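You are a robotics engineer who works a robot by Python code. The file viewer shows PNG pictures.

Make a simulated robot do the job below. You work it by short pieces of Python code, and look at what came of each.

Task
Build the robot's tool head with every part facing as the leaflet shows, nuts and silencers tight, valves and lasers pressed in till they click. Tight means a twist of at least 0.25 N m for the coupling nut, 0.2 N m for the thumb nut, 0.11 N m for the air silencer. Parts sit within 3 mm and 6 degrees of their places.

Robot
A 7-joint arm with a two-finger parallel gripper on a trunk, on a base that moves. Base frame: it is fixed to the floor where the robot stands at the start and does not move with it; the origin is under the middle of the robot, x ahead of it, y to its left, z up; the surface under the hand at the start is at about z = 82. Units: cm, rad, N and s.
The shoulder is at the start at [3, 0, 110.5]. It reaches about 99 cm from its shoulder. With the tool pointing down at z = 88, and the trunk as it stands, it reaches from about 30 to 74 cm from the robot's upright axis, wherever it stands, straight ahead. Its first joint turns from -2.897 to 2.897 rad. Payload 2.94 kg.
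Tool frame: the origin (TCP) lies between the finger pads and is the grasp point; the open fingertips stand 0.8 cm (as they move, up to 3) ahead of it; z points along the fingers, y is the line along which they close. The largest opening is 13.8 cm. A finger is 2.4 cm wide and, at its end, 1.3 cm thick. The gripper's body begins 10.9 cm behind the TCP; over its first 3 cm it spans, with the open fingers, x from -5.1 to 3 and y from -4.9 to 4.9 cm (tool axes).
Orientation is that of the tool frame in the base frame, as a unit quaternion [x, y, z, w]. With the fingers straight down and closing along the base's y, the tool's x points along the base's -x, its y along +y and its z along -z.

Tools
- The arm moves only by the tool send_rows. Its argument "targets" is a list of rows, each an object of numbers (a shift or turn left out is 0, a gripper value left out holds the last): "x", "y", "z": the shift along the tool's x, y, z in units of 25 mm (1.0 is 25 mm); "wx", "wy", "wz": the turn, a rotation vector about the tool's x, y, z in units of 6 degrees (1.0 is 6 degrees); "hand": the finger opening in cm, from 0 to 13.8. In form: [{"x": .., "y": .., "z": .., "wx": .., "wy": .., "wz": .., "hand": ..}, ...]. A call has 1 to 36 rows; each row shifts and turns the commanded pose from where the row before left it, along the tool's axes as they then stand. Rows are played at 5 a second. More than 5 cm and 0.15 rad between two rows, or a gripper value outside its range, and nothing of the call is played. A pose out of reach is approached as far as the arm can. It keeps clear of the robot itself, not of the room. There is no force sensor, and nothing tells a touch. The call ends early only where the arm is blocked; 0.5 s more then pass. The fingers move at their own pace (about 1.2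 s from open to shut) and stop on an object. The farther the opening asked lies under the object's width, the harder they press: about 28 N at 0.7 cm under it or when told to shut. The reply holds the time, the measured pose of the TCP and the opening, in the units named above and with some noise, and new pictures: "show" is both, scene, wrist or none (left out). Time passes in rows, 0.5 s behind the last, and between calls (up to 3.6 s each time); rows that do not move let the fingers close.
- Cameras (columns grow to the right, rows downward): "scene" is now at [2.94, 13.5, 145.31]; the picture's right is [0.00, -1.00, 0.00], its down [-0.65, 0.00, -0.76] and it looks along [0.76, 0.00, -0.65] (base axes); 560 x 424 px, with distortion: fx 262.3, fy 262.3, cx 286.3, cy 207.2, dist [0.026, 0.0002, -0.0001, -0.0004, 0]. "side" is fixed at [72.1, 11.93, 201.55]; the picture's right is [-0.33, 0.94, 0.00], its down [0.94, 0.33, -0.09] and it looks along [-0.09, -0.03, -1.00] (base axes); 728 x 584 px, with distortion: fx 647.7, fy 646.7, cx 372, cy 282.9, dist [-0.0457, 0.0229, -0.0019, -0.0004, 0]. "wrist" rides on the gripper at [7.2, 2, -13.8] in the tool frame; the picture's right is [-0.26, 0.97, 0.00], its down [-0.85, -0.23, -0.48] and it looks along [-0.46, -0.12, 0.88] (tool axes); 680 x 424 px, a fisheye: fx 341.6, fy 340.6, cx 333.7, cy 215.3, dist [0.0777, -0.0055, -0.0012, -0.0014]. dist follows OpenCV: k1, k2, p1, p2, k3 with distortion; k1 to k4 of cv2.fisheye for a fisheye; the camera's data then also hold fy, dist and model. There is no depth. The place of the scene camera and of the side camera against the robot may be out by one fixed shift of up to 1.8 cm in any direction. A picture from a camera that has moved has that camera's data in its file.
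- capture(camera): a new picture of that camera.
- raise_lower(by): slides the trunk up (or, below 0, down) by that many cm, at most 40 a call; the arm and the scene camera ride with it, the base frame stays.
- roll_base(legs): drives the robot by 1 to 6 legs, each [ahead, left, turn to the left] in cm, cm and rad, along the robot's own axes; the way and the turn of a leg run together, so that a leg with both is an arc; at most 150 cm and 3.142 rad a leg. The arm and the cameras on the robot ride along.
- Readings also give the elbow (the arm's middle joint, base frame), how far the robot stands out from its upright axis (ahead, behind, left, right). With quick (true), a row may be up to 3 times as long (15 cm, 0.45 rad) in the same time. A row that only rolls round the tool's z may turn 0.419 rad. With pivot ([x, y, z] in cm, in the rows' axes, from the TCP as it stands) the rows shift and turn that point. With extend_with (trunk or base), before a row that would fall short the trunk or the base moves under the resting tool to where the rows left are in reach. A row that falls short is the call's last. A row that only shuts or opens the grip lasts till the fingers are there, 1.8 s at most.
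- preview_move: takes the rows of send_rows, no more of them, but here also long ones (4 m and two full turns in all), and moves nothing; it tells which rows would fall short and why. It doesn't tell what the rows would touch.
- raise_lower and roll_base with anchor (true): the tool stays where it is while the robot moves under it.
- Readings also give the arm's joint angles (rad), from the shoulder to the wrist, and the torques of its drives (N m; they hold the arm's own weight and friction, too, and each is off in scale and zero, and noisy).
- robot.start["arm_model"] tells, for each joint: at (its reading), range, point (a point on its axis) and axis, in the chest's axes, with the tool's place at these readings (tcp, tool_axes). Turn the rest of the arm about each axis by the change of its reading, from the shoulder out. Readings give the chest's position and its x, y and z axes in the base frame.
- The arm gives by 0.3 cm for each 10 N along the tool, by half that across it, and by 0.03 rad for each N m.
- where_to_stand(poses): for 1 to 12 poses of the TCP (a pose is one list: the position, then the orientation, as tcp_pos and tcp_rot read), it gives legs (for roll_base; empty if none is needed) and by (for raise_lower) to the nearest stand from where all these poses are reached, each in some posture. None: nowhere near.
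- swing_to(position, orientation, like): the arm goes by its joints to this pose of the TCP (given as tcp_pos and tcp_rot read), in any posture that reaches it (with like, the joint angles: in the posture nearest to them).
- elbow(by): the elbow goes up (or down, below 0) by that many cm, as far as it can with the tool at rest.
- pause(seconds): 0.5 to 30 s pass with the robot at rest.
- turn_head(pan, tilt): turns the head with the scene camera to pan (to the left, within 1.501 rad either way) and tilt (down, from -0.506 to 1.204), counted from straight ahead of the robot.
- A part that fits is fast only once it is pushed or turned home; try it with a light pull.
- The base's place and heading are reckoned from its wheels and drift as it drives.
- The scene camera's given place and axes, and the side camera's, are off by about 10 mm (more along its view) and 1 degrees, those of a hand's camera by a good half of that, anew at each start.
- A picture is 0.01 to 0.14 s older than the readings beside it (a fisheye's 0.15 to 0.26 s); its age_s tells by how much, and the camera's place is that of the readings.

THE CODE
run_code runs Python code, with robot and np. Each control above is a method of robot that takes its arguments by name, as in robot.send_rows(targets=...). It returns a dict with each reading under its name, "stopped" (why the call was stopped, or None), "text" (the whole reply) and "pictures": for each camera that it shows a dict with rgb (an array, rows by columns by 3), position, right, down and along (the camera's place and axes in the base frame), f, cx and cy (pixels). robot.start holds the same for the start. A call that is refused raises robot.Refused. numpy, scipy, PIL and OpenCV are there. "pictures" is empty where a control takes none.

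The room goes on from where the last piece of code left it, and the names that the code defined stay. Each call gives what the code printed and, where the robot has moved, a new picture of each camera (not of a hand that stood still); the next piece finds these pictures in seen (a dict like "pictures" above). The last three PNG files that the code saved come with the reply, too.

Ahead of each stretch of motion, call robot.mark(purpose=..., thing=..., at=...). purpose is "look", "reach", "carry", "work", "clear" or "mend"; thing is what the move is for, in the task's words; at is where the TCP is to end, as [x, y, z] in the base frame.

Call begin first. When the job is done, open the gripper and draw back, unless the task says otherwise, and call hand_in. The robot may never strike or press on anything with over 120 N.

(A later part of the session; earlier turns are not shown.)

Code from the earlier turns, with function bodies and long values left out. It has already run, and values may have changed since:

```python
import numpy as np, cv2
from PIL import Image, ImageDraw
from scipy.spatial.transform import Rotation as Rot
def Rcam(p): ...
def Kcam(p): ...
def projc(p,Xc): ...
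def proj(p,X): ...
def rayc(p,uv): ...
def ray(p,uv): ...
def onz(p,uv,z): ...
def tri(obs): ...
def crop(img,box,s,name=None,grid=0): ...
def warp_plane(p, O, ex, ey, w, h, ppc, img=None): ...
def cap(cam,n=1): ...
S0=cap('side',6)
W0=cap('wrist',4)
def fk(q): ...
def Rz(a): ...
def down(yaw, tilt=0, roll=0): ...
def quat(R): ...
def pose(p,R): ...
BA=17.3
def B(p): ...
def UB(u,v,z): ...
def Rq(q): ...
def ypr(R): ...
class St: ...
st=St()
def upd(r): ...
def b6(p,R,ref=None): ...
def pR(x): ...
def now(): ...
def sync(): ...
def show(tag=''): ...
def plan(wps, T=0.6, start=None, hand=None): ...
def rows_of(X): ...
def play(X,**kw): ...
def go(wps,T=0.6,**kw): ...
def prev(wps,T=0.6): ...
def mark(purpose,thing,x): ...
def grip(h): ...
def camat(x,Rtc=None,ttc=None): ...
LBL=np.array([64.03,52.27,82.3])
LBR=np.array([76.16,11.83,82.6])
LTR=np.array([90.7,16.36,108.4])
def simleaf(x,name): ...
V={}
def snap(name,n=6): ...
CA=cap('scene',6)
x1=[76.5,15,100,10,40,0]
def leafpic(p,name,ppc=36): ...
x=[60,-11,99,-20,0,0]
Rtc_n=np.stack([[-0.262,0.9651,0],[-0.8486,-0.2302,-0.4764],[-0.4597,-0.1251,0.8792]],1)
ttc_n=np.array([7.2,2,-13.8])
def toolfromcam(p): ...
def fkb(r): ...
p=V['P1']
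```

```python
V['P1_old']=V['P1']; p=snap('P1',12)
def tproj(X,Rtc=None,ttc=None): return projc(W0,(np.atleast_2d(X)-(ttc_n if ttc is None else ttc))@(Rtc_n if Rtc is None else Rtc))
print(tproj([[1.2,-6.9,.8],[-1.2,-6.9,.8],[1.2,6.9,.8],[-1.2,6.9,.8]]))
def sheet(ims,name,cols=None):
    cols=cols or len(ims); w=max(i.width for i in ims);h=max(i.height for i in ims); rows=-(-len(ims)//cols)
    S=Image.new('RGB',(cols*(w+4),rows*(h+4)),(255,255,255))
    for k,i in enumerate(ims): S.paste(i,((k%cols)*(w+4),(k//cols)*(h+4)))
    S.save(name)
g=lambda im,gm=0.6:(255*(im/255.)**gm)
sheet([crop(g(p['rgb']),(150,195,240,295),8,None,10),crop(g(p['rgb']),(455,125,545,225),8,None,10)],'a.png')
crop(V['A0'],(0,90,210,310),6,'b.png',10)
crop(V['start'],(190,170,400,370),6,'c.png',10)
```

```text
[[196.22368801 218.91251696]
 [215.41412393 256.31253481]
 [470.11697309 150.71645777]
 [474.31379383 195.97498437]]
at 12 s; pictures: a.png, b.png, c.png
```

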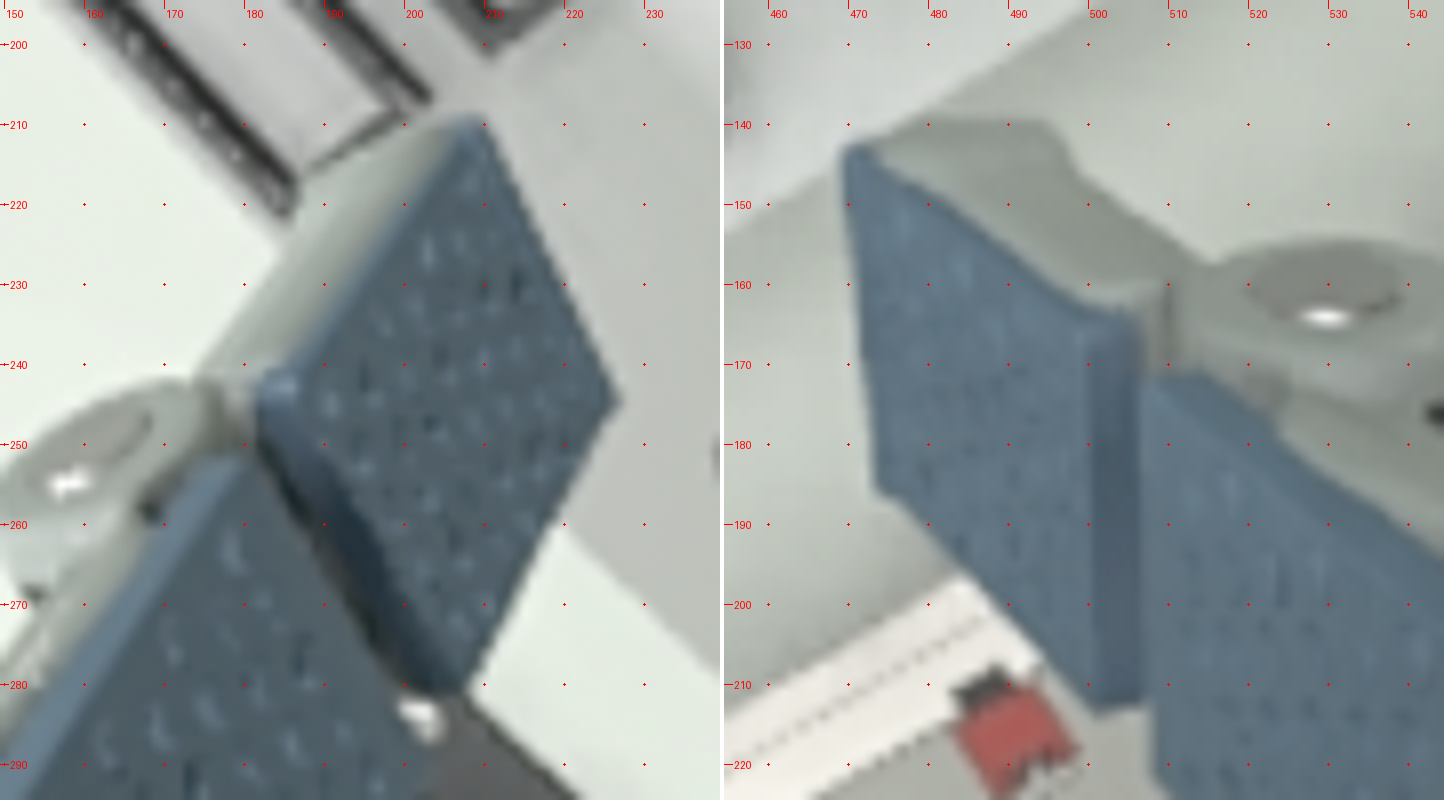

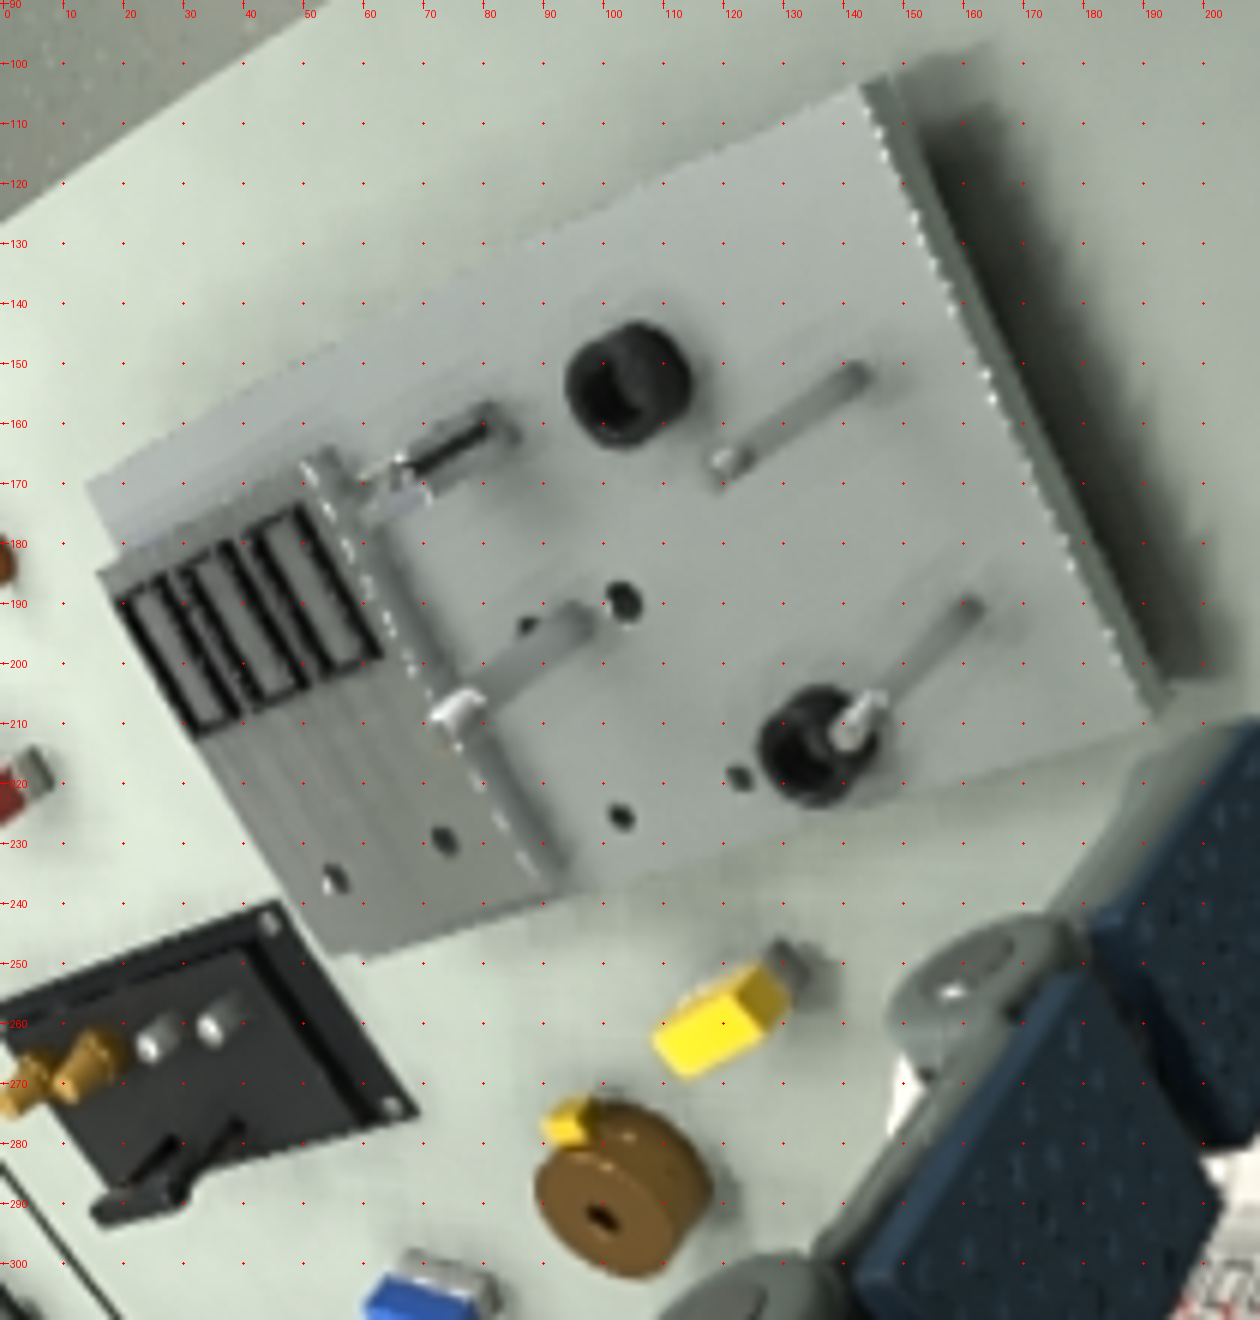

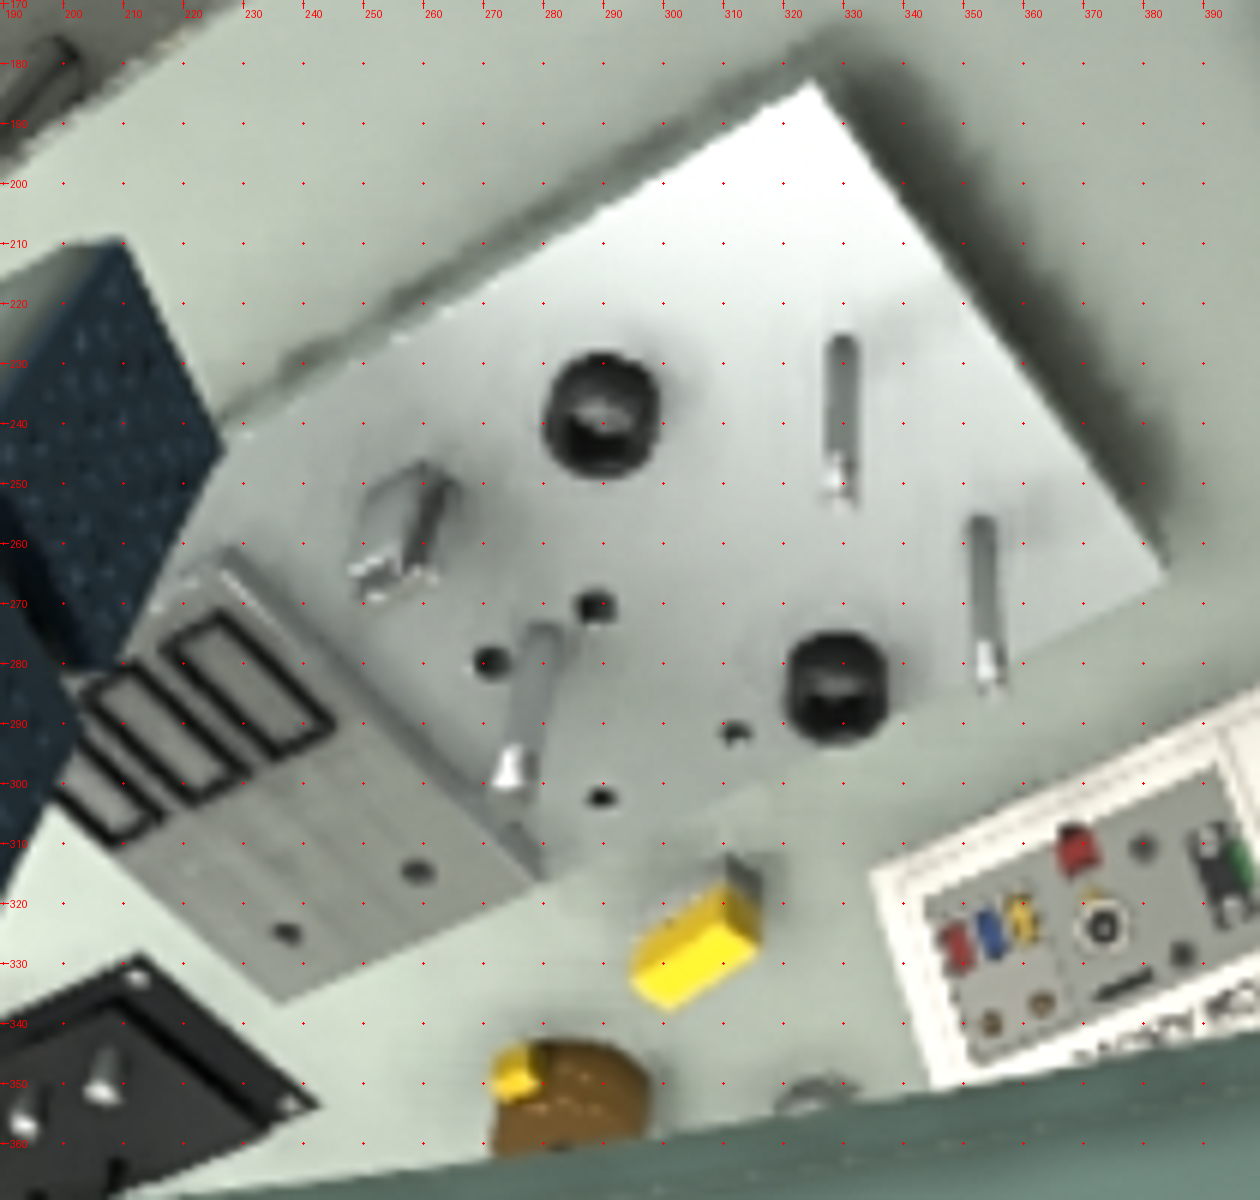

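```python
lib4=r'''
from scipy.optimize import least_squares
from scipy import ndimage as ndi
def gray(p): return p['rgb'].astype(float).mean(2)
def blob(p,uv,rad,dark=True,ch=None):
    G=gray(p) if ch is None else ch
    if not dark: G=-G
    u,v=uv; s=4
    for it in range(3):
        n=int((rad*1.6+2)*s); a=np.arange(-n,n+1)/s; U,W=np.meshgrid(u+a,v+a)
        I=ndi.map_coordinates(G,[W,U],order=1,mode='nearest'); r=np.hypot(U-u,W-v)
        bg=np.median(I[(r>rad*1.25+.7)&(r<rad*1.6+2)]); fg=np.percentile(I[r<rad*.7],40)
        m=(I<(bg+fg)/2)&(r<rad*1.4+1); L,k=ndi.label(m); 
        if k==0: return np.array([u,v])
        l=np.argmax(ndi.sum(r<rad,L,range(1,k+1)))+1; m=ndi.binary_fill_holes(L==l)
        u,v=U[m].mean(),W[m].mean()
    return np.array([u,v])
def expm(w): return Rot.from_rotvec(w).as_matrix()
def logm(R): return Rot.from_matrix(R).as_rotvec()
def orth(R):
    U,_,Vt=np.linalg.svd(R); return U@Vt
Rtc_n=orth(Rtc_n)
def prior_pose(p):
    # tool pose in bench axes: mean of the TCP reading and the pose that the picture's camera data imply
    R1=orth(Rcam(p)@Rtc_n.T); p1=p['position']-R1@ttc_n
    R=orth(R1+p['tR']); t=(p1+p['tp'])/2
    return B(t),Rz(-BA)@R
def fixedB(p):
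    c=dict(p); c['position']=B(p['position'])
    for k in('right','down','along'): c[k]=B(p[k])
    return c
def mkcam(p,t,R):
    c={k:p[k] for k in('f','fy','cx','cy','dist','model','rgb')}; c['position']=np.array(t); c['right'],c['down'],c['along']=R.T; return c
'''
exec(lib4); open('lib4.py','w').write(lib4)
V['side']=S0; V['sceneA']=CA
OBS={k:{} for k in V}
def add(view,d,r=None):
    for k,a in d.items():
        if len(a)==3:
            uv=blob(V[view],a[:2],abs(a[2]),a[2]>0)
            if np.hypot(*(uv-a[:2]))>1.6: print(view,k,a,uv.round(1))
            OBS[view][k]=(uv,0.25)
        else: OBS[view][k]=(np.array(a,float),0.5)
add('start',dict(dL=(288.7,270.7,3),dR=(271.4,279.8,2.7),hL=(312,291.5,2),hR=(289.7,302.3,2),sL=(259,314.7,2.3),sR=(237.4,325,2),cNL=(324.7,182.5),cFL=(384,265.3),white=(421.5,171,3),nut1=(445.5,75.5,2),blue=(511.5,48,-18),lBR=(334.3,314.8),kNL=(212.3,332,-2),kFL=(237.8,353.6,-2),p1NL=(226.3,270.6),p1FL=(245.7,290),p1FR=(235.3,296.7),p1NR=(215.6,277.5)))
add('A0',dict(dL=(103.5,189.7,3),hL=(122.8,219,2),hR=(103,225.6,2),sL=(73.6,229.6,2.2),cNL=(142.5,103.3),cNR=(13.3,170),brown=(99.8,292.4,2.5),kNL=(44.4,243.3,-2),kFL=(64.7,273.8,-2),white=(245.5,118,4),nut1=(284.5,20.5,3),black=(426,245.5,2.5)))
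del OBS['start']['blue']
add('side',dict(dL=(376,277,3.5),dR=(354.8,276.2,3.5),hL=(378.4,310.8,2.6),hR=(350,309.8,2.6),sL=(316.8,299.6),sR=(285.2,298.4),cNL=(456.7,224.7),cFL=(454.3,325.2),cNR=(273.3,218.4),white=(525,270,3),nut1=(578,212,2),nut2=(317,417,2),brown=(276.5,388,3.5),black=(644.5,434.5),kNL=(226.2,310.7,-2),kFL=(223.7,356.6,-2),kNR=(110.7,306.4,-2),kFR=(107.5,352.1,-2),lBR=(366.8,365.8),or1=(209.8,220.6,2.3),p1NL=(331.3,237.6),p1FL=(330.3,266.4),p1FR=(315.7,266),p1NR=(317.3,237),dw1=(204.4,321.6,-3),dw2=(179.5,320.5,-3)))
add('P1',dict(dL=(352.6,114.8,7.5),dR=(315.5,140.2,7.3),hL=(396.4,166.6,5),hR=(349.8,195.8,4.7),sL=(288.4,223,5),sR=(243.8,251.6,5),brown=(329,331,4.5),nut2=(399,320.5,3),kFL=(247,323,-3),or1=(84,210,3.2)))
p=V['P1']
sheet([crop(p,(190,105,270,190),7,None,10),crop(p,(500,85,545,125),7,None,10),crop(p,(405,215,450,255),7,None,10)],'a.png')
print(OBS['P1'])
```

```text
A0 black (426, 245.5, 2.5) [425.  247.6]
P1 or1 (84, 210, 3.2) [ 84.4 212.3]
{'dL': (array([352.15952233, 114.4107959 ]), 0.25), 'dR': (array([315.32215389, 139.71370129]), 0.25), 'hL': (array([396.38730755, 165.83792155]), 0.25), 'hR': (array([349.69030899, 195.45716556]), 0.25), 'sL': (array([288.24108228, 223.4540143 ]), 0.25), 'sR': (array([244.2138339 , 252.15563623]), 0.25), 'brown': (array([328.93504306, 331.26737805]), 0.25), 'nut2': (array([398.91102941, 320.94926471]), 0.25), 'kFL': (array([246.89229246, 323.95192704]), 0.25), 'or1': (array([ 84.38485019, 212.25878267]), 0.25)}
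at 12 s; pictures: a.png
```

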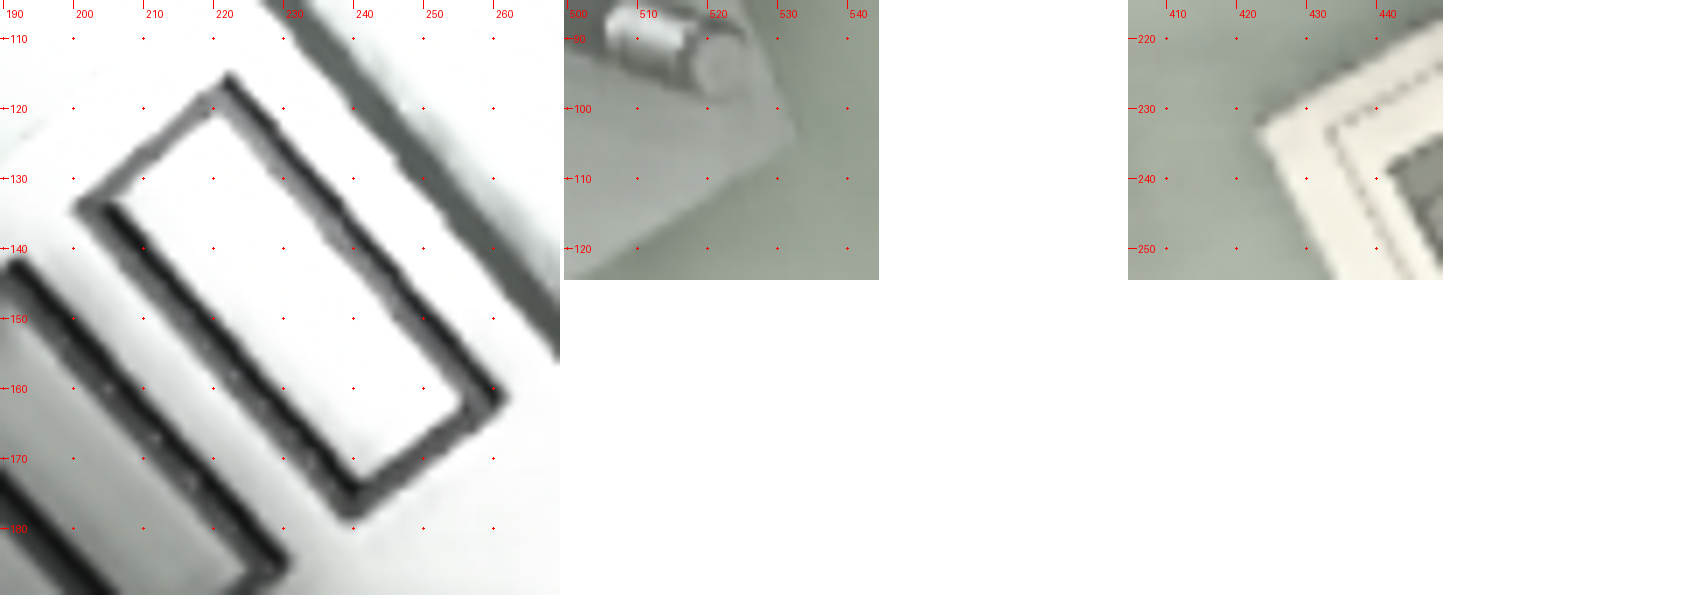

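```python
add('P1',dict(cFL=(532.8,104.2),lBR=(422.3,232.9),p1NL=(222.2,114.3),p1FL=(262.5,161.3),p1FR=(239.6,180),p1NR=(199.2,134.2)))
del OBS['A0']['black']; del OBS['side']['black']; del OBS['P1']['or1']; del OBS['side']['or1']
# mask of the open gripper in the hand picture
MASK=np.ones((424,680),np.uint8)
for poly in ([(210,205),(230,245),(208,290),(190,345),(195,380),(195,368),(455,326),(512,320),(522,285),(535,250),(468,188),(465,138),(497,135),(520,150),(552,155),(560,190),(600,190),(620,210),(612,275),(585,305),(680,400),(680,424),(80,424),(100,380),(135,378),(98,315),(110,296),(135,292),(145,250),(175,238)],):
    cv2.fillPoly(MASK,[np.array(poly,np.int32)],0)
ex=(LBR-LBL);lw=np.linalg.norm(ex);ex=ex/lw; ey=(LBR-LTR);lh=np.linalg.norm(ey);ey=ey/lh; LO=LBL-ey*lh; ppc=16
def rect(p,wr=True):
    im=cv2.cvtColor(warp_plane(p,LO,ex,ey,lw,lh,ppc),cv2.COLOR_RGB2GRAY).astype(np.float32)
    m=warp_plane(p,LO,ex,ey,lw,lh,ppc,(MASK if wr else np.ones(p['rgb'].shape[:2],np.uint8))*255)>200
    return im,m
I0,M0=rect(V['L1']); I0b=cv2.GaussianBlur(I0,(0,0),1.6)
cs=cv2.goodFeaturesToTrack(cv2.GaussianBlur(I0,(0,0),3),45,0.05,45,mask=cv2.erode(M0.astype(np.uint8),np.ones((45,45),np.uint8),borderValue=0),blockSize=15).reshape(-1,2).astype(int)
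h=20;sr=24
for vn in('A0','P1','start','side'):
    I1,M1=rect(V[vn],vn!='side'); I1=cv2.copyMakeBorder(I1,sr,sr,sr,sr,cv2.BORDER_REPLICATE); n=0
    for i,(a,b) in enumerate(cs):
        T=I0b[b-h:b+h+1,a-h:a+h+1]
        if T.shape!=(41,41): continue
        R_=cv2.matchTemplate(I1[b-h:b+h+1+2*sr,a-h:a+h+1+2*sr],T,cv2.TM_CCOEFF_NORMED); _,mx,_,(x,y)=cv2.minMaxLoc(R_)
        if mx<0.88 or x in(0,2*sr) or y in(0,2*sr): continue
        dx=x-sr+.5*(R_[y,x-1]-R_[y,x+1])/(R_[y,x-1]-2*mx+R_[y,x+1]); dy=y-sr+.5*(R_[y-1,x]-R_[y+1,x])/(R_[y-1,x]-2*mx+R_[y+1,x])
        yy,xx=int(b+dy),int(a+dx)
        if M1[max(0,yy-h):yy+h,max(0,xx-h):xx+h].mean()<0.99: continue
        OBS[vn][f'f{i}']=(proj(V[vn],LO+ex*(a+dx+.5)/ppc+ey*(b+dy+.5)/ppc)[0],0.4)
        OBS['L1'][f'f{i}']=(proj(V['L1'],LO+ex*(a+.5)/ppc+ey*(b+.5)/ppc)[0],0.4); n+=1
    print(vn,n)
lib5=r'''
FING=[((1,-1,0),(209.9,208.6)),((-1,-1,0),(227.2,244.6)),((1,1,0),(468.8,142.0)),((-1,1,0),(473.2,185.6)),((1,-1,1),(186.3,242.8)),((-1,-1,1),(207.6,281.5)),((1,1,1),(499.8,163.8)),((-1,1,1),(500.8,213.8))]
GROUP={'start':0}
CAM={}; LM={}
def bundle(views=None,verbose=True,useF=True):
    global Rtc,ttc,FP
    from scipy.sparse import lil_matrix
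    views=[v for v in (views or OBS) if len(OBS[v])>=2]
    cnt={}
    for v in views:
        for k in OBS[v]: cnt.setdefault(k,[]).append(v)
    names=[k for k in cnt if len(cnt[k])>=2]
    pri={}
    for v in views:
        p=V[v]
        if p['model']=='fisheye': pri[v]=prior_pose(p)
        else: c=fixedB(p); pri[v]=(c['position'],orth(Rcam(c)))
    def cam(v,x,he,g):
        t,R=pri[v]; t=t+x[:3]; R=expm(x[3:])@R
        if V[v]['model']=='fisheye':
            if g is not None:
                G=expm([0,0,g[2]]); t=G@(t-[55,-12,0])+[55+g[0],-12+g[1],0]; R=G@R
            return mkcam(V[v],t+R@(ttc_n+he[:3]),R@expm(he[3:])@Rtc_n)
        return mkcam(V[v],t,R)
    groups=sorted({GROUP[v] for v in views if v in GROUP})
    X0=[LM[k] if k in LM else tri([(cam(v,np.zeros(6),np.zeros(6),None),OBS[v][k][0]) for v in cnt[k]])[0] for k in names]
    nv=len(views); o1=10; o2=o1+3*len(groups); o3=o2+6*nv
    x0=np.r_[np.zeros(6),1.2,6.9,0.8,-2.2,np.zeros(o3-o1),np.ravel(X0)]
    li={k:i for i,k in enumerate(names)}
    D={v:([li[k] for k in OBS[v] if k in li],np.array([OBS[v][k][0] for k in OBS[v] if k in li]),np.array([OBS[v][k][1] for k in OBS[v] if k in li])) for v in views}
    def gof(v,x): return x[o1+3*groups.index(GROUP[v]):][:3] if v in GROUP else None
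    def res(x,parts=False):
        he=x[:6]; L=x[o3:].reshape(-1,3); out=[he[:3]/0.5,he[3:]/0.01,(x[6:10]-[1.2,6.9,.8,-2.2])/[.05,.06,.06,2]]; P={}
        X=np.array([[s[0]*x[6],s[1]*x[7],x[9] if s[2] else x[8]] for s,_ in FING])
        P['fing']=tproj(X,expm(he[3:])@Rtc_n,ttc_n+he[:3])-np.array([u for _,u in FING]); out.append(P['fing'].ravel()/(0.7 if useF else 50))
        for i in range(len(groups)): out.append(x[o1+3*i:o1+3*i+3]/[.7,.7,.01])
        for i,v in enumerate(views):
            d=x[o2+6*i:o2+6*i+6]; wr=V[v]['model']=='fisheye'
            out.append(d/(np.r_[[.06]*3,[.0015]*3] if wr else np.r_[[1.5]*3,[.02]*3]))
            idx,uv,s=D[v]
            if len(idx):
                e=proj(cam(v,d,he,gof(v,x)),L[idx])-uv; P[v]=e; e=e/s[:,None]; out.append((e/np.sqrt(np.sqrt(1+(e**2).sum(1,keepdims=True)/4))).ravel())
        return P if parts else np.concatenate(out)
    s=least_squares(res,x0,x_scale='jac',max_nfev=30); x=s.x
    C=np.linalg.pinv(s.jac.T@s.jac); sd=np.sqrt(np.diag(C))
    ttc=ttc_n+x[:3]; Rtc=expm(x[3:6])@Rtc_n; FP=x[6:10]
    for i,v in enumerate(views): CAM[v]=cam(v,x[o2+6*i:o2+6*i+6],x[:6],gof(v,x))
    for k,i in li.items(): LM[k]=x[o3+3*i:o3+3*i+3].copy()
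    if verbose:
        print('cost',round(s.cost,1),'n',len(s.fun)-len(x),'ttc',ttc.round(3),sd[:3].round(3),'rot',np.degrees(x[3:6]).round(2),np.degrees(sd[3:6]).round(2),'F',FP.round(2))
        for i,gn in enumerate(groups): print('group',gn,x[o1+3*i:o1+3*i+3].round(3))
        P=res(x,True); print('fing',P['fing'].round(1).tolist())
        for i,v in enumerate(views):
            if v in P:
                d=x[o2+6*i:o2+6*i+6]; ks=[k for k in OBS[v] if k in li]
                print(v,'rms',np.sqrt((P[v]**2).mean()).round(2),d[:3].round(2),np.degrees(d[3:]).round(2),{k:e.round(1).tolist() for k,e in zip(ks,P[v]) if np.hypot(*e)>1})
        for k,i in li.items():
            if k[0]!='f': print(k,LM[k].round(2),sd[o3+3*i:o3+3*i+3].round(2),len(cnt[k]))
'''
exec(lib5); open('lib5.py','w').write(lib5)
bundle(useF=False); bundle()
```

```text
A0 19
P1 6
start 13
side 38
cost 15.3 n 194 ttc [  7.206   2.109 -15.09 ] [0.112 0.313 0.221] rot [ 0.14 -0.32  0.39] [0.11 0.16 0.14] F [ 1.2   6.9   0.8  -2.55]
group 0 [-0.094  0.083 -0.004]
fing [[-5.8, -1.9], [-5.3, -2.2], [-8.8, -1.5], [-8.2, -2.3], [-5.2, -2.8], [-3.8, -2.1], [-13.4, 0.3], [-11.1, -0.1]]
start rms 0.12 [-0.    0.   -0.01] [ 0.04  0.02 -0.01] {}
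A0 rms 0.09 [0.02 0.   0.  ] [-0.07 -0.03  0.08] {}
L1 rms 0.04 [-0.02  0.01 -0.02] [ 0.04  0.03 -0.04] {}
P1 rms 0.1 [ 0.   -0.01  0.02] [ 0.02 -0.04 -0.02] {}
side rms 0.1 [-0.86  1.09 -0.87] [-0.06  0.02  0.11] {}
dL [59.64 -8.8  86.01] [0.17 0.31 0.24] 4
dR [ 59.62 -12.56  86.07] [0.18 0.31 0.25] 3
hL [65.65 -8.16 86.02] [0.18 0.32 0.23] 4
hR [ 65.67 -13.17  86.01] [0.18 0.32 0.24] 4
sL [ 64.16 -18.97  87.45] [0.19 0.32 0.25] 4
sR [ 64.15 -24.55  87.46] [0.2  0.33 0.26] 3
cNL [49.55  5.32 85.93] [0.16 0.31 0.29] 3
cFL [67.62  5.34 85.91] [0.17 0.33 0.25] 3
white [56.89 18.28 83.18] [0.16 0.32 0.25] 3
nut1 [45.72 27.94 83.69] [0.15 0.31 0.28] 3
lBR [75.49 -9.94 82.64] [0.21 0.34 0.26] 3
kNL [ 66.48 -35.95  82.56] [0.23 0.33 0.26] 3
kFL [ 74.86 -35.9   82.59] [0.23 0.34 0.24] 4
p1NL [ 53.12 -16.96  87.59] [0.18 0.31 0.29] 3
p1FL [ 58.19 -16.92  87.57] [0.18 0.32 0.29] 3
p1FR [ 58.25 -19.49  87.84] [0.19 0.32 0.28] 3
p1NR [ 53.13 -19.47  87.92] [0.18 0.31 0.3 ] 3
cNR [ 49.66 -27.66  85.96] [0.21 0.32 0.31] 2
brown [ 79.83 -25.79  85.22] [0.22 0.34 0.22] 3
nut2 [ 84.81 -18.44  83.8 ] [0.22 0.35 0.22] 2
cost 34.1 n 194 ttc [  7.288   1.744 -15.098] [0.045 0.038 0.098] rot [ 0.12 -0.15  0.49] [0.1  0.14 0.08] F [ 1.2   7.    0.75 -2.65]
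group 0 [ 0.043  0.079 -0.004]
fing [[-0.9, -0.2], [-0.4, -0.5], [0.7, -0.9], [0.8, -1.8], [-0.0, -0.2], [1.3, 0.6], [-1.6, 1.3], [-0.1, 0.8]]
start rms 0.13 [0.   0.   0.01] [ 0.02  0.   -0.  ] {}
A0 rms 0.09 [0.06 0.02 0.  ] [-0.04 -0.07  0.08] {}
L1 rms 0.05 [-0.11  0.01 -0.01] [ 0.04  0.06 -0.06] {}
P1 rms 0.11 [ 0.05 -0.03 -0.  ] [-0.   -0.04 -0.03] {}
side rms 0.1 [-0.6   0.69 -1.01] [-0.03  0.27  0.  ] {}
dL [59.41 -9.11 85.98] [0.1  0.07 0.14] 4
dR [ 59.38 -12.87  86.03] [0.1  0.07 0.15] 3
hL [65.41 -8.48 85.97] [0.1  0.06 0.13] 4
hR [ 65.42 -13.49  85.96] [0.1  0.07 0.14] 4
sL [ 63.91 -19.29  87.39] [0.11 0.09 0.15] 4
sR [ 63.89 -24.86  87.4 ] [0.11 0.12 0.17] 3
cNL [49.35  5.02 85.95] [0.1  0.08 0.19] 3
cFL [67.41  5.01 85.88] [0.12 0.07 0.16] 3
white [56.7  17.96 83.19] [0.1  0.06 0.15] 3
nut1 [45.55 27.64 83.75] [0.1  0.07 0.18] 3
lBR [ 75.23 -10.27  82.58] [0.14 0.09 0.19] 3
kNL [ 66.18 -36.25  82.49] [0.12 0.13 0.17] 3
kFL [ 74.55 -36.22  82.51] [0.13 0.13 0.15] 4
p1NL [ 52.88 -17.25  87.57] [0.1 0.1 0.2] 3
p1FL [ 57.95 -17.22  87.53] [0.1 0.1 0.2] 3
p1FR [ 58.   -19.79  87.8 ] [0.1  0.11 0.2 ] 3
p1NR [ 52.88 -19.77  87.89] [0.1  0.12 0.21] 3
cNR [ 49.4  -27.95  85.94] [0.12 0.14 0.22] 2
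brown [ 79.55 -26.12  85.13] [0.13 0.1  0.14] 3
nut2 [ 84.53 -18.79  83.71] [0.14 0.09 0.14] 2
at 12 s; pictures: none, as the robot has not moved
```

```python
print(tri([(CAM['side'],(204.3,321.6)),(CAM['start'],(206.5,350.8)),(CAM['A0'],(34.4,260.9))]))
print(tri([(CAM['side'],(179.4,320.5)),(CAM['start'],(193.4,357)),(CAM['A0'],(24.1,263.7))]))
print('holder corner',tri([(CAM['side'],(216,358.5)),(CAM['start'],(231,358)),(CAM['A0'],(57,277.5))]))
print('handle top',tri([(CAM['side'],(172,347)),(CAM['A0'],(29.5,288.8))]))
print('stud top',tri([(CAM['side'],(365,272.3)),(CAM['P1'],(334,153.5)),(CAM['A0'],(74.3,208.8))]))
print('stud F top',tri([(CAM['side'],(439.2,295)),(CAM['P1'],(521.4,93.8)),(CAM['A0'],(140.2,212))]))
crop(g(V['A0']['rgb']),(0,230,80,305),12,'a.png',10)
crop(g(CA['rgb']),(470,240,560,300),12,'b.png',10)
```

```text
(array([ 68.35612184, -39.5164607 ,  85.03064137]), [array([-0.1, -0.2]), array([-0. ,  0.4]), array([ 0.3, -0.2])])
(array([ 68.32419192, -43.99138778,  85.09051569]), [array([-0.1, -0.2]), array([ 0.1, -0.2]), array([0. , 0.3])])
holder corner (array([ 74.45724958, -37.68241779,  83.60188371]), [array([-1.6, -2.6]), array([1.2, 1. ]), array([ 1.2, -0.1])])
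handle top (array([ 73.24287994, -44.12282974,  87.77989684]), [array([0.2, 0.8]), array([-0.5, -0.4])])
stud top (array([ 59.40957578, -11.03681319,  92.17342032]), [array([-0.1,  0.6]), array([-1.2, -3.8]), array([-0.1,  1.1])])
stud F top (array([62.8044525 ,  1.50210177, 93.12067118]), [array([0.1, 0.1]), array([-0.5, -0.7]), array([-0.1,  0.3])])
at 12 s; pictures: a.png, b.png
```

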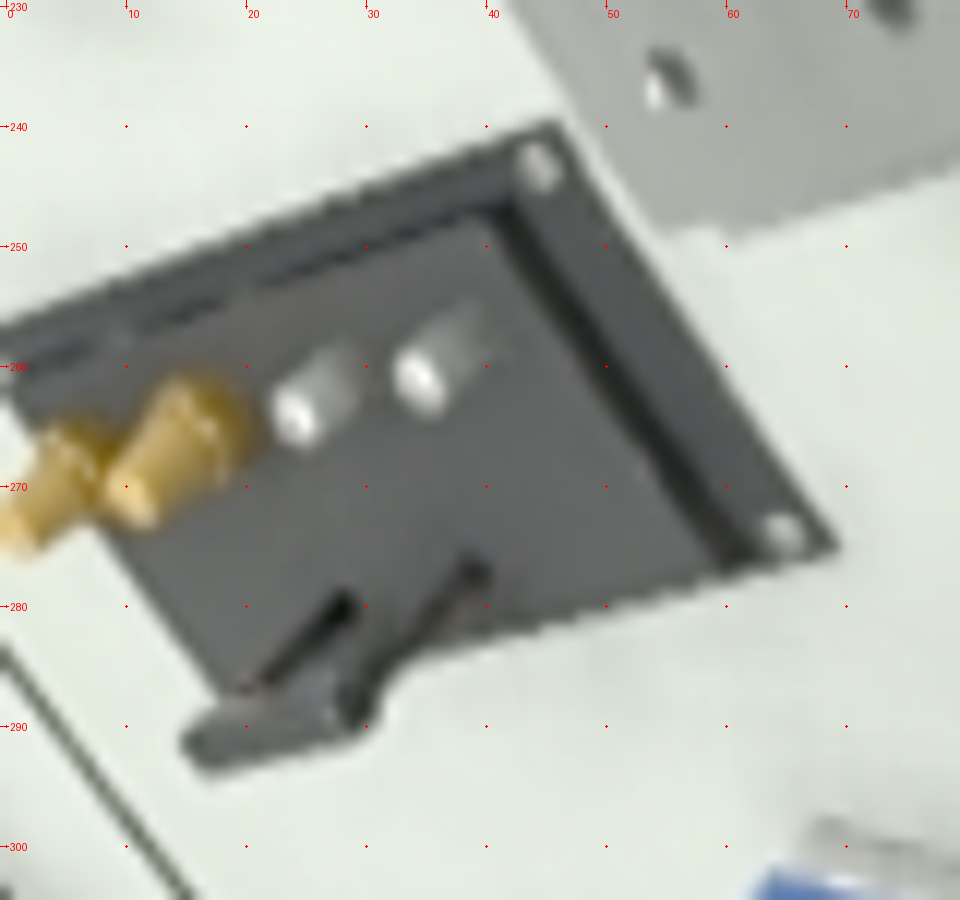

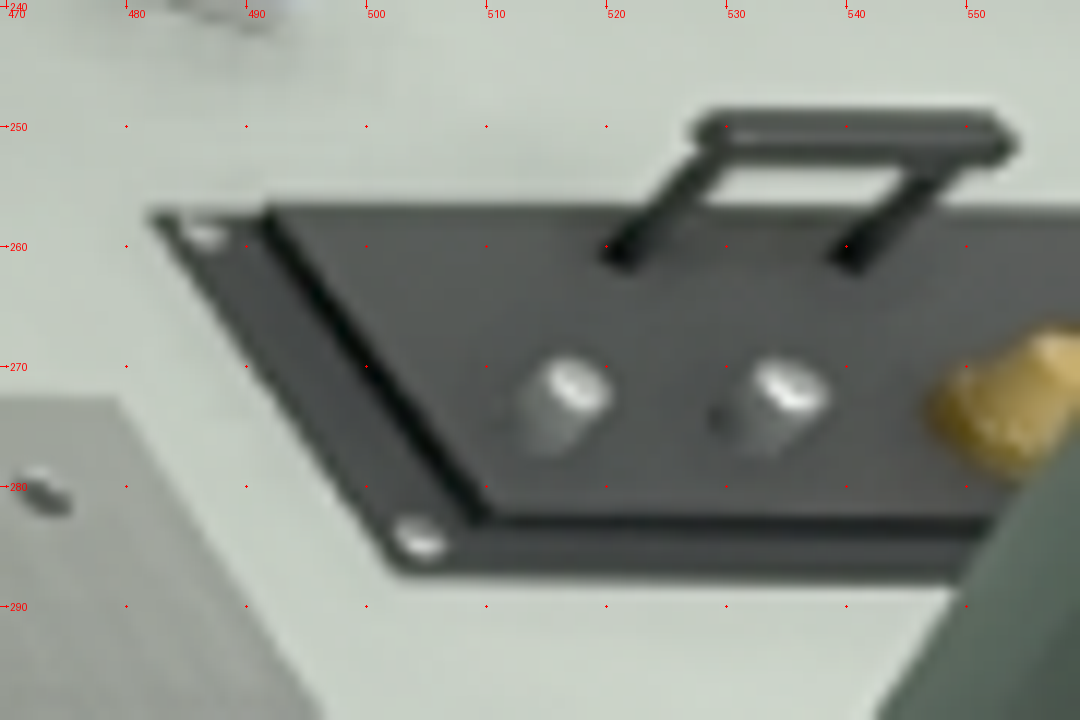

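```python
def settle(s=0.5): upd(robot.pause(seconds=s))
def look(name,n=8,s=0.5):
    if s: settle(s)
    p=snap(name,n); OBS[name]={}; t,R=prior_pose(p); CAM[name]=mkcam(p,t+R@ttc,R@Rtc)
    if 'GRP' in globals() and GRP is not None: GROUP[name]=GRP
    return CAM[name]
GRP=None
x=[68.35,-39.5,93,-90,0,0]
prev([(x,18)])
mark('reach','dowel pin',[68.35,-39.5,87.2])
go([(x,18,3.2)]); c=look('D1'); show()
print(proj(c,[[68.35,-39.5,85.05],[68.32,-44,85.05],LM['kNL'],LM['kFL']]))
crop(g(c['rgb']),(220,20,480,260),5,'a.png',10)
```

```text
12 rows: every row is in reach
 t 16.7 at [68.43, -39.59, 92.98, -89.89, 0.11, -0.34] err [0.08, -0.09, -0.02, 0.11, 0.11, -0.34] w 3.15 stop None
   q [1.25, 1.03, 0.87, 1.12, -0.74, 1.3, 1.11] tq [0.6, -21.87, 4.94, -6.31, 0.08, -0.2, -0.03] chest z 110.38
[[338.10631242 151.48391676]
 [353.34368918 206.25757573]
 [298.47871788 108.91863626]
 [407.8493121   79.90011485]]
at 17 s; pictures: scene, wrist, side, a.png
```

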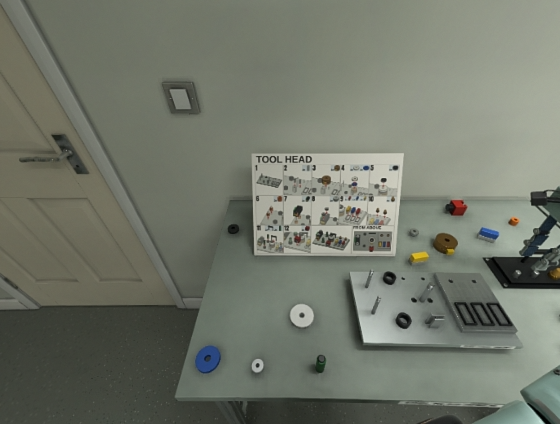

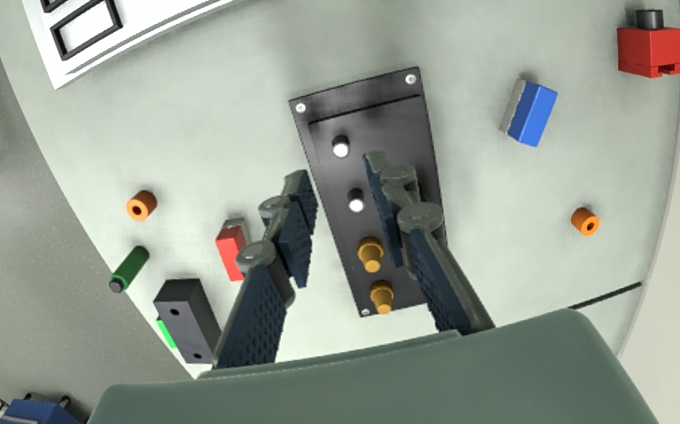

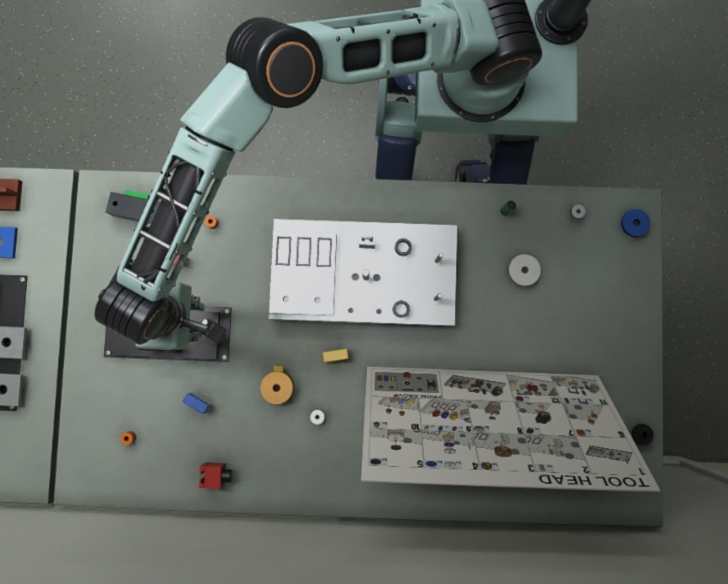

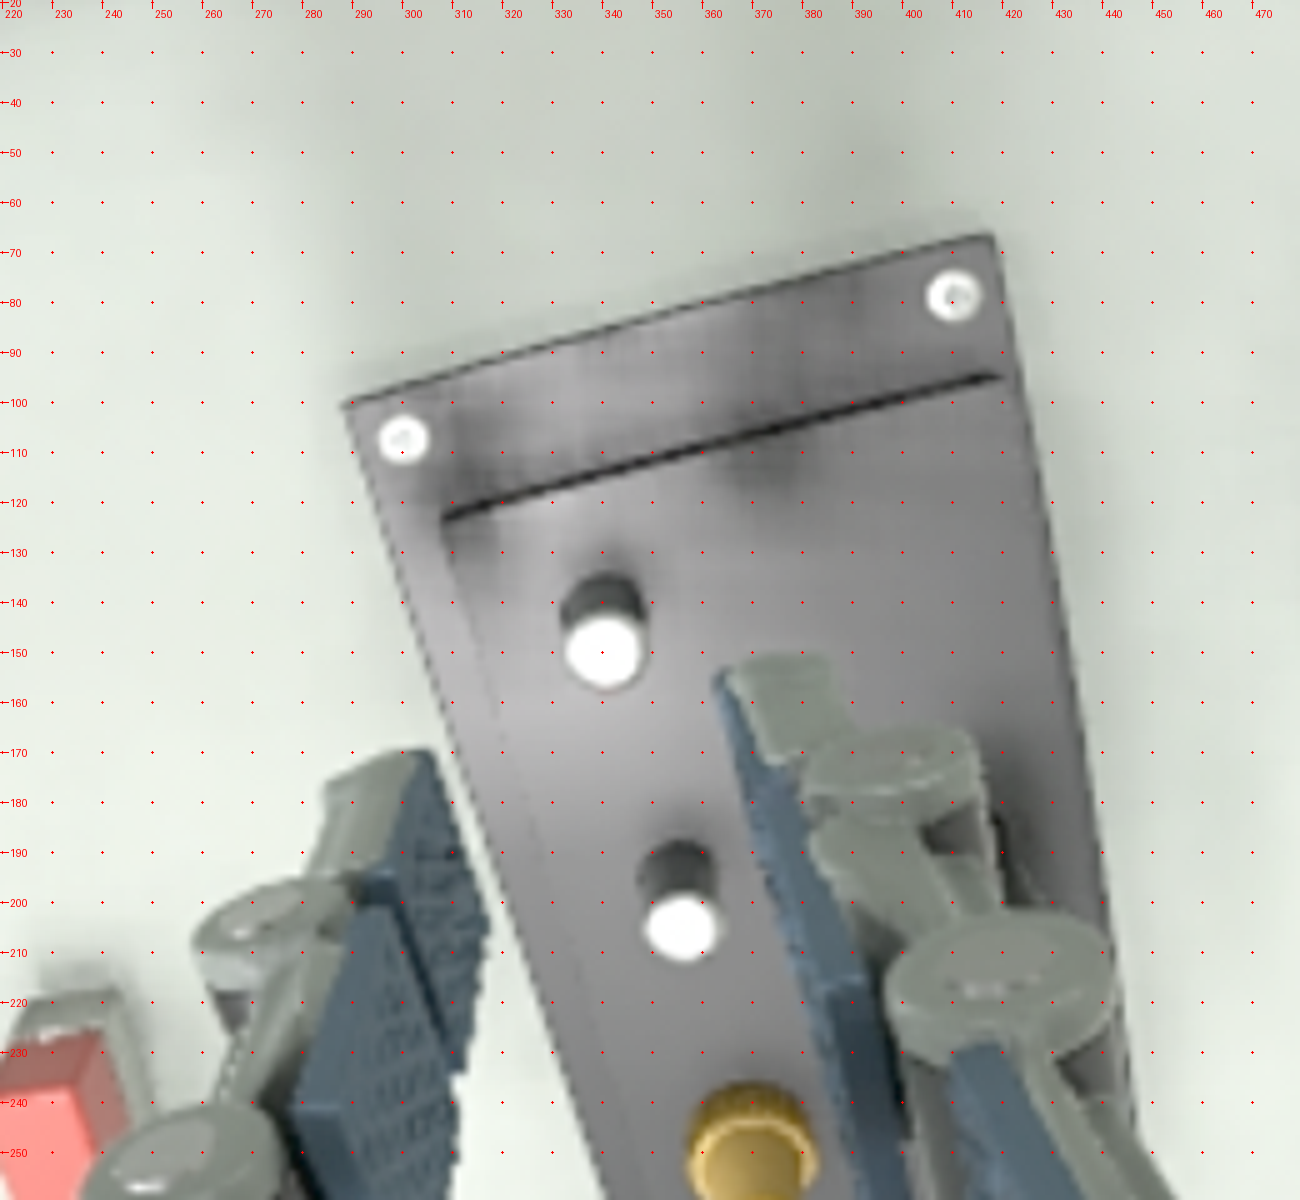

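```python
add('D1',dict(kNL=(300.3,107.3,-5),kFL=(410.3,78.5,-5.3),dw1=(340.3,149.7,-7.2),dw2=(355.8,205.1,-7),kNR=(365.5,312,-2.5),or1=(137.5,210.5,3.6),or2=(589,226.5,3)))
add('start',dict(dw1=(206.5,350.8),dw2=(193.4,357))); add('A0',dict(dw1=(34.4,260.9),dw2=(24.1,263.7)))
add('side',dict(or1=(209.8,220.6,2.3),or2=(126.2,438.2,2.2))); add('P1',dict(or1=(84,211,3.2)))
bundle()
def intool(uv,axis,val):
    r=Rtc@rayc(W0,uv)[0]; return ttc+r*(val-ttc[axis])/r[axis]
print(intool((305.8,169.3),0,1.2),intool((317.5,204),0,-1.2),intool((362.3,153.8),0,1.2))
print(intool((305.8,169.3),1,-1.6),intool((317.5,204),1,-1.6))
c=CAM['D1']; print(onz(c,[(340.3,149.7),(332.7,150),(347.8,149.5)],LM['dw1'][2]))
for z in (83.2,83.4,83.6): print(z,onz(c,[(340,134)],z))
```

```text
cost 36.7 n 213 ttc [  7.275   1.728 -15.025] [0.043 0.031 0.079] rot [ 0.1  -0.23  0.46] [0.08 0.11 0.07] F [ 1.19  6.97  0.74 -2.64]
group 0 [ 0.059  0.078 -0.004]
fing [[-1.0, -0.3], [-0.5, -0.5], [0.7, -0.9], [0.8, -1.8], [-0.0, -0.3], [1.3, 0.5], [-1.5, 1.3], [-0.1, 0.8]]
start rms 0.13 [0. 0. 0.] [ 0.03  0.01 -0.  ] {}
A0 rms 0.12 [0.06 0.01 0.01] [-0.06 -0.07  0.1 ] {}
L1 rms 0.05 [-0.12  0.02 -0.01] [ 0.03  0.06 -0.05] {}
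P1 rms 0.11 [ 0.09 -0.01  0.01] [-0.   -0.06 -0.02] {}
side rms 0.1 [-0.66  0.71 -1.05] [-0.03  0.19  0.04] {}
D1 rms 0.03 [-0.03 -0.02 -0.01] [-0.01  0.   -0.02] {}
dL [59.5  -9.11 85.94] [0.05 0.05 0.11] 4
dR [ 59.48 -12.87  85.99] [0.05 0.05 0.13] 3
hL [65.5  -8.48 85.93] [0.06 0.05 0.11] 4
hR [ 65.52 -13.49  85.92] [0.06 0.05 0.11] 4
sL [ 64.01 -19.29  87.35] [0.06 0.07 0.13] 4
sR [ 63.99 -24.86  87.37] [0.07 0.09 0.15] 3
cNL [49.43  5.01 85.89] [0.07 0.07 0.17] 3
cFL [67.49  5.01 85.84] [0.09 0.06 0.15] 3
white [56.78 17.95 83.14] [0.07 0.05 0.13] 3
nut1 [45.62 27.62 83.68] [0.08 0.06 0.15] 3
lBR [ 75.33 -10.27  82.55] [0.11 0.07 0.17] 3
kNL [ 66.31 -36.24  82.46] [0.06 0.07 0.13] 4
kFL [ 74.69 -36.23  82.47] [0.06 0.07 0.12] 5
p1NL [ 52.97 -17.26  87.52] [0.06 0.08 0.18] 3
p1FL [ 58.05 -17.22  87.48] [0.06 0.08 0.18] 3
p1FR [ 58.1  -19.8   87.76] [0.06 0.09 0.18] 3
p1NR [ 52.98 -19.77  87.85] [0.06 0.09 0.19] 3
dw1 [ 68.49 -39.5   84.99] [0.06 0.08 0.17] 4
dw2 [ 68.5  -44.01  85.04] [0.06 0.1  0.16] 4
cNR [ 49.51 -27.95  85.88] [0.08 0.12 0.19] 2
brown [ 79.66 -26.11  85.11] [0.07 0.07 0.12] 3
nut2 [ 84.63 -18.77  83.71] [0.08 0.07 0.12] 2
or1 [ 50.01 -39.86  84.  ] [0.06 0.07 0.12] 3
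kNR [ 66.33 -57.58  82.49] [0.07 0.13 0.17] 2
or2 [ 89.82 -52.63  83.92] [0.09 0.12 0.14] 2
[ 1.2        -1.58380607  2.57943058] [-1.2        -1.65311905  2.93887963] [1.2        1.62332393 2.68851651]
[ 1.17029655 -1.6         2.66551101] [-1.06685973 -1.6         2.65666134]
[[ 68.49880796 -39.4736085   84.98802259]
 [ 67.97948269 -39.35353616  84.98802259]
 [ 69.00961925 -39.59776591  84.98802259]]
83.2 [ 68.66807141 -38.84242516  83.2       ]
83.4 [ 68.68025402 -38.78920025  83.4       ]
83.6 [ 68.69243664 -38.73597534  83.6       ]
at 17 s; pictures: none, as the robot has not moved
```

```python
def tool(name):
    c=CAM[name]; R=orth(Rcam(c)@Rtc.T); return c['position']-R@ttc,R
def off(name):
    t,R=tool(name); return np.r_[t,ypr(R)]-V[name]['c']
print(off('D1').round(2))
o=off('D1')[:3]
x=np.r_[np.array([68.5,-39.5,87.05])-o,-90,0,0]
mark('reach','dowel pin',x)
go([(x,8)]); show('down')
grip(0); show('grip')
c=look('D1g',s=0)
x2=x+[0,0,3.5,0,0,0]
mark('carry','dowel pin',[59.5,-9.1,93])
go([(x2,6)],T=0.4); c2=look('D1u'); show('up')
sheet([crop(g(c['rgb']),(290,130,400,240),6,None,10),crop(g(c2['rgb']),(290,130,400,240),6,None,10)],'a.png')
```

```text
[ 0.02 -0.05 -0.03  0.08  0.09 -0.34]
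down t 18.4 at [68.54, -39.48, 87.01, -89.89, -0.05, -0.32] err [0.06, -0.03, -0.07, 0.11, -0.05, -0.32] w 3.15 stop None
   q [1.25, 1.1, 0.84, 1.15, -0.8, 1.21, 1.14] tq [0.71, -22.96, 4.87, -5.88, 0.12, -0.24, -0.03] chest z 110.58
grip t 19.1 at [68.51, -39.51, 87.0, -90.05, -0.0, 0.0] err [0.03, -0.06, -0.08, -0.05, -0.0, 0.0] w 1.21 stop None
   q [1.25, 1.1, 0.84, 1.16, -0.8, 1.2, 1.14] tq [0.64, -22.0, 5.19, -5.95, 0.13, -0.2, -0.05] chest z 110.58
up t 20.9 at [68.44, -39.59, 90.62, -90.05, -0.0, 0.0] err [-0.04, -0.14, 0.04, -0.05, -0.0, 0.0] w 1.21 stop None
   q [1.25, 1.05, 0.85, 1.14, -0.76, 1.25, 1.12] tq [1.0, -21.68, 4.81, -5.58, 0.12, -0.2, -0.11] chest z 110.58
at 21 s; pictures: scene, wrist, side, a.png
```

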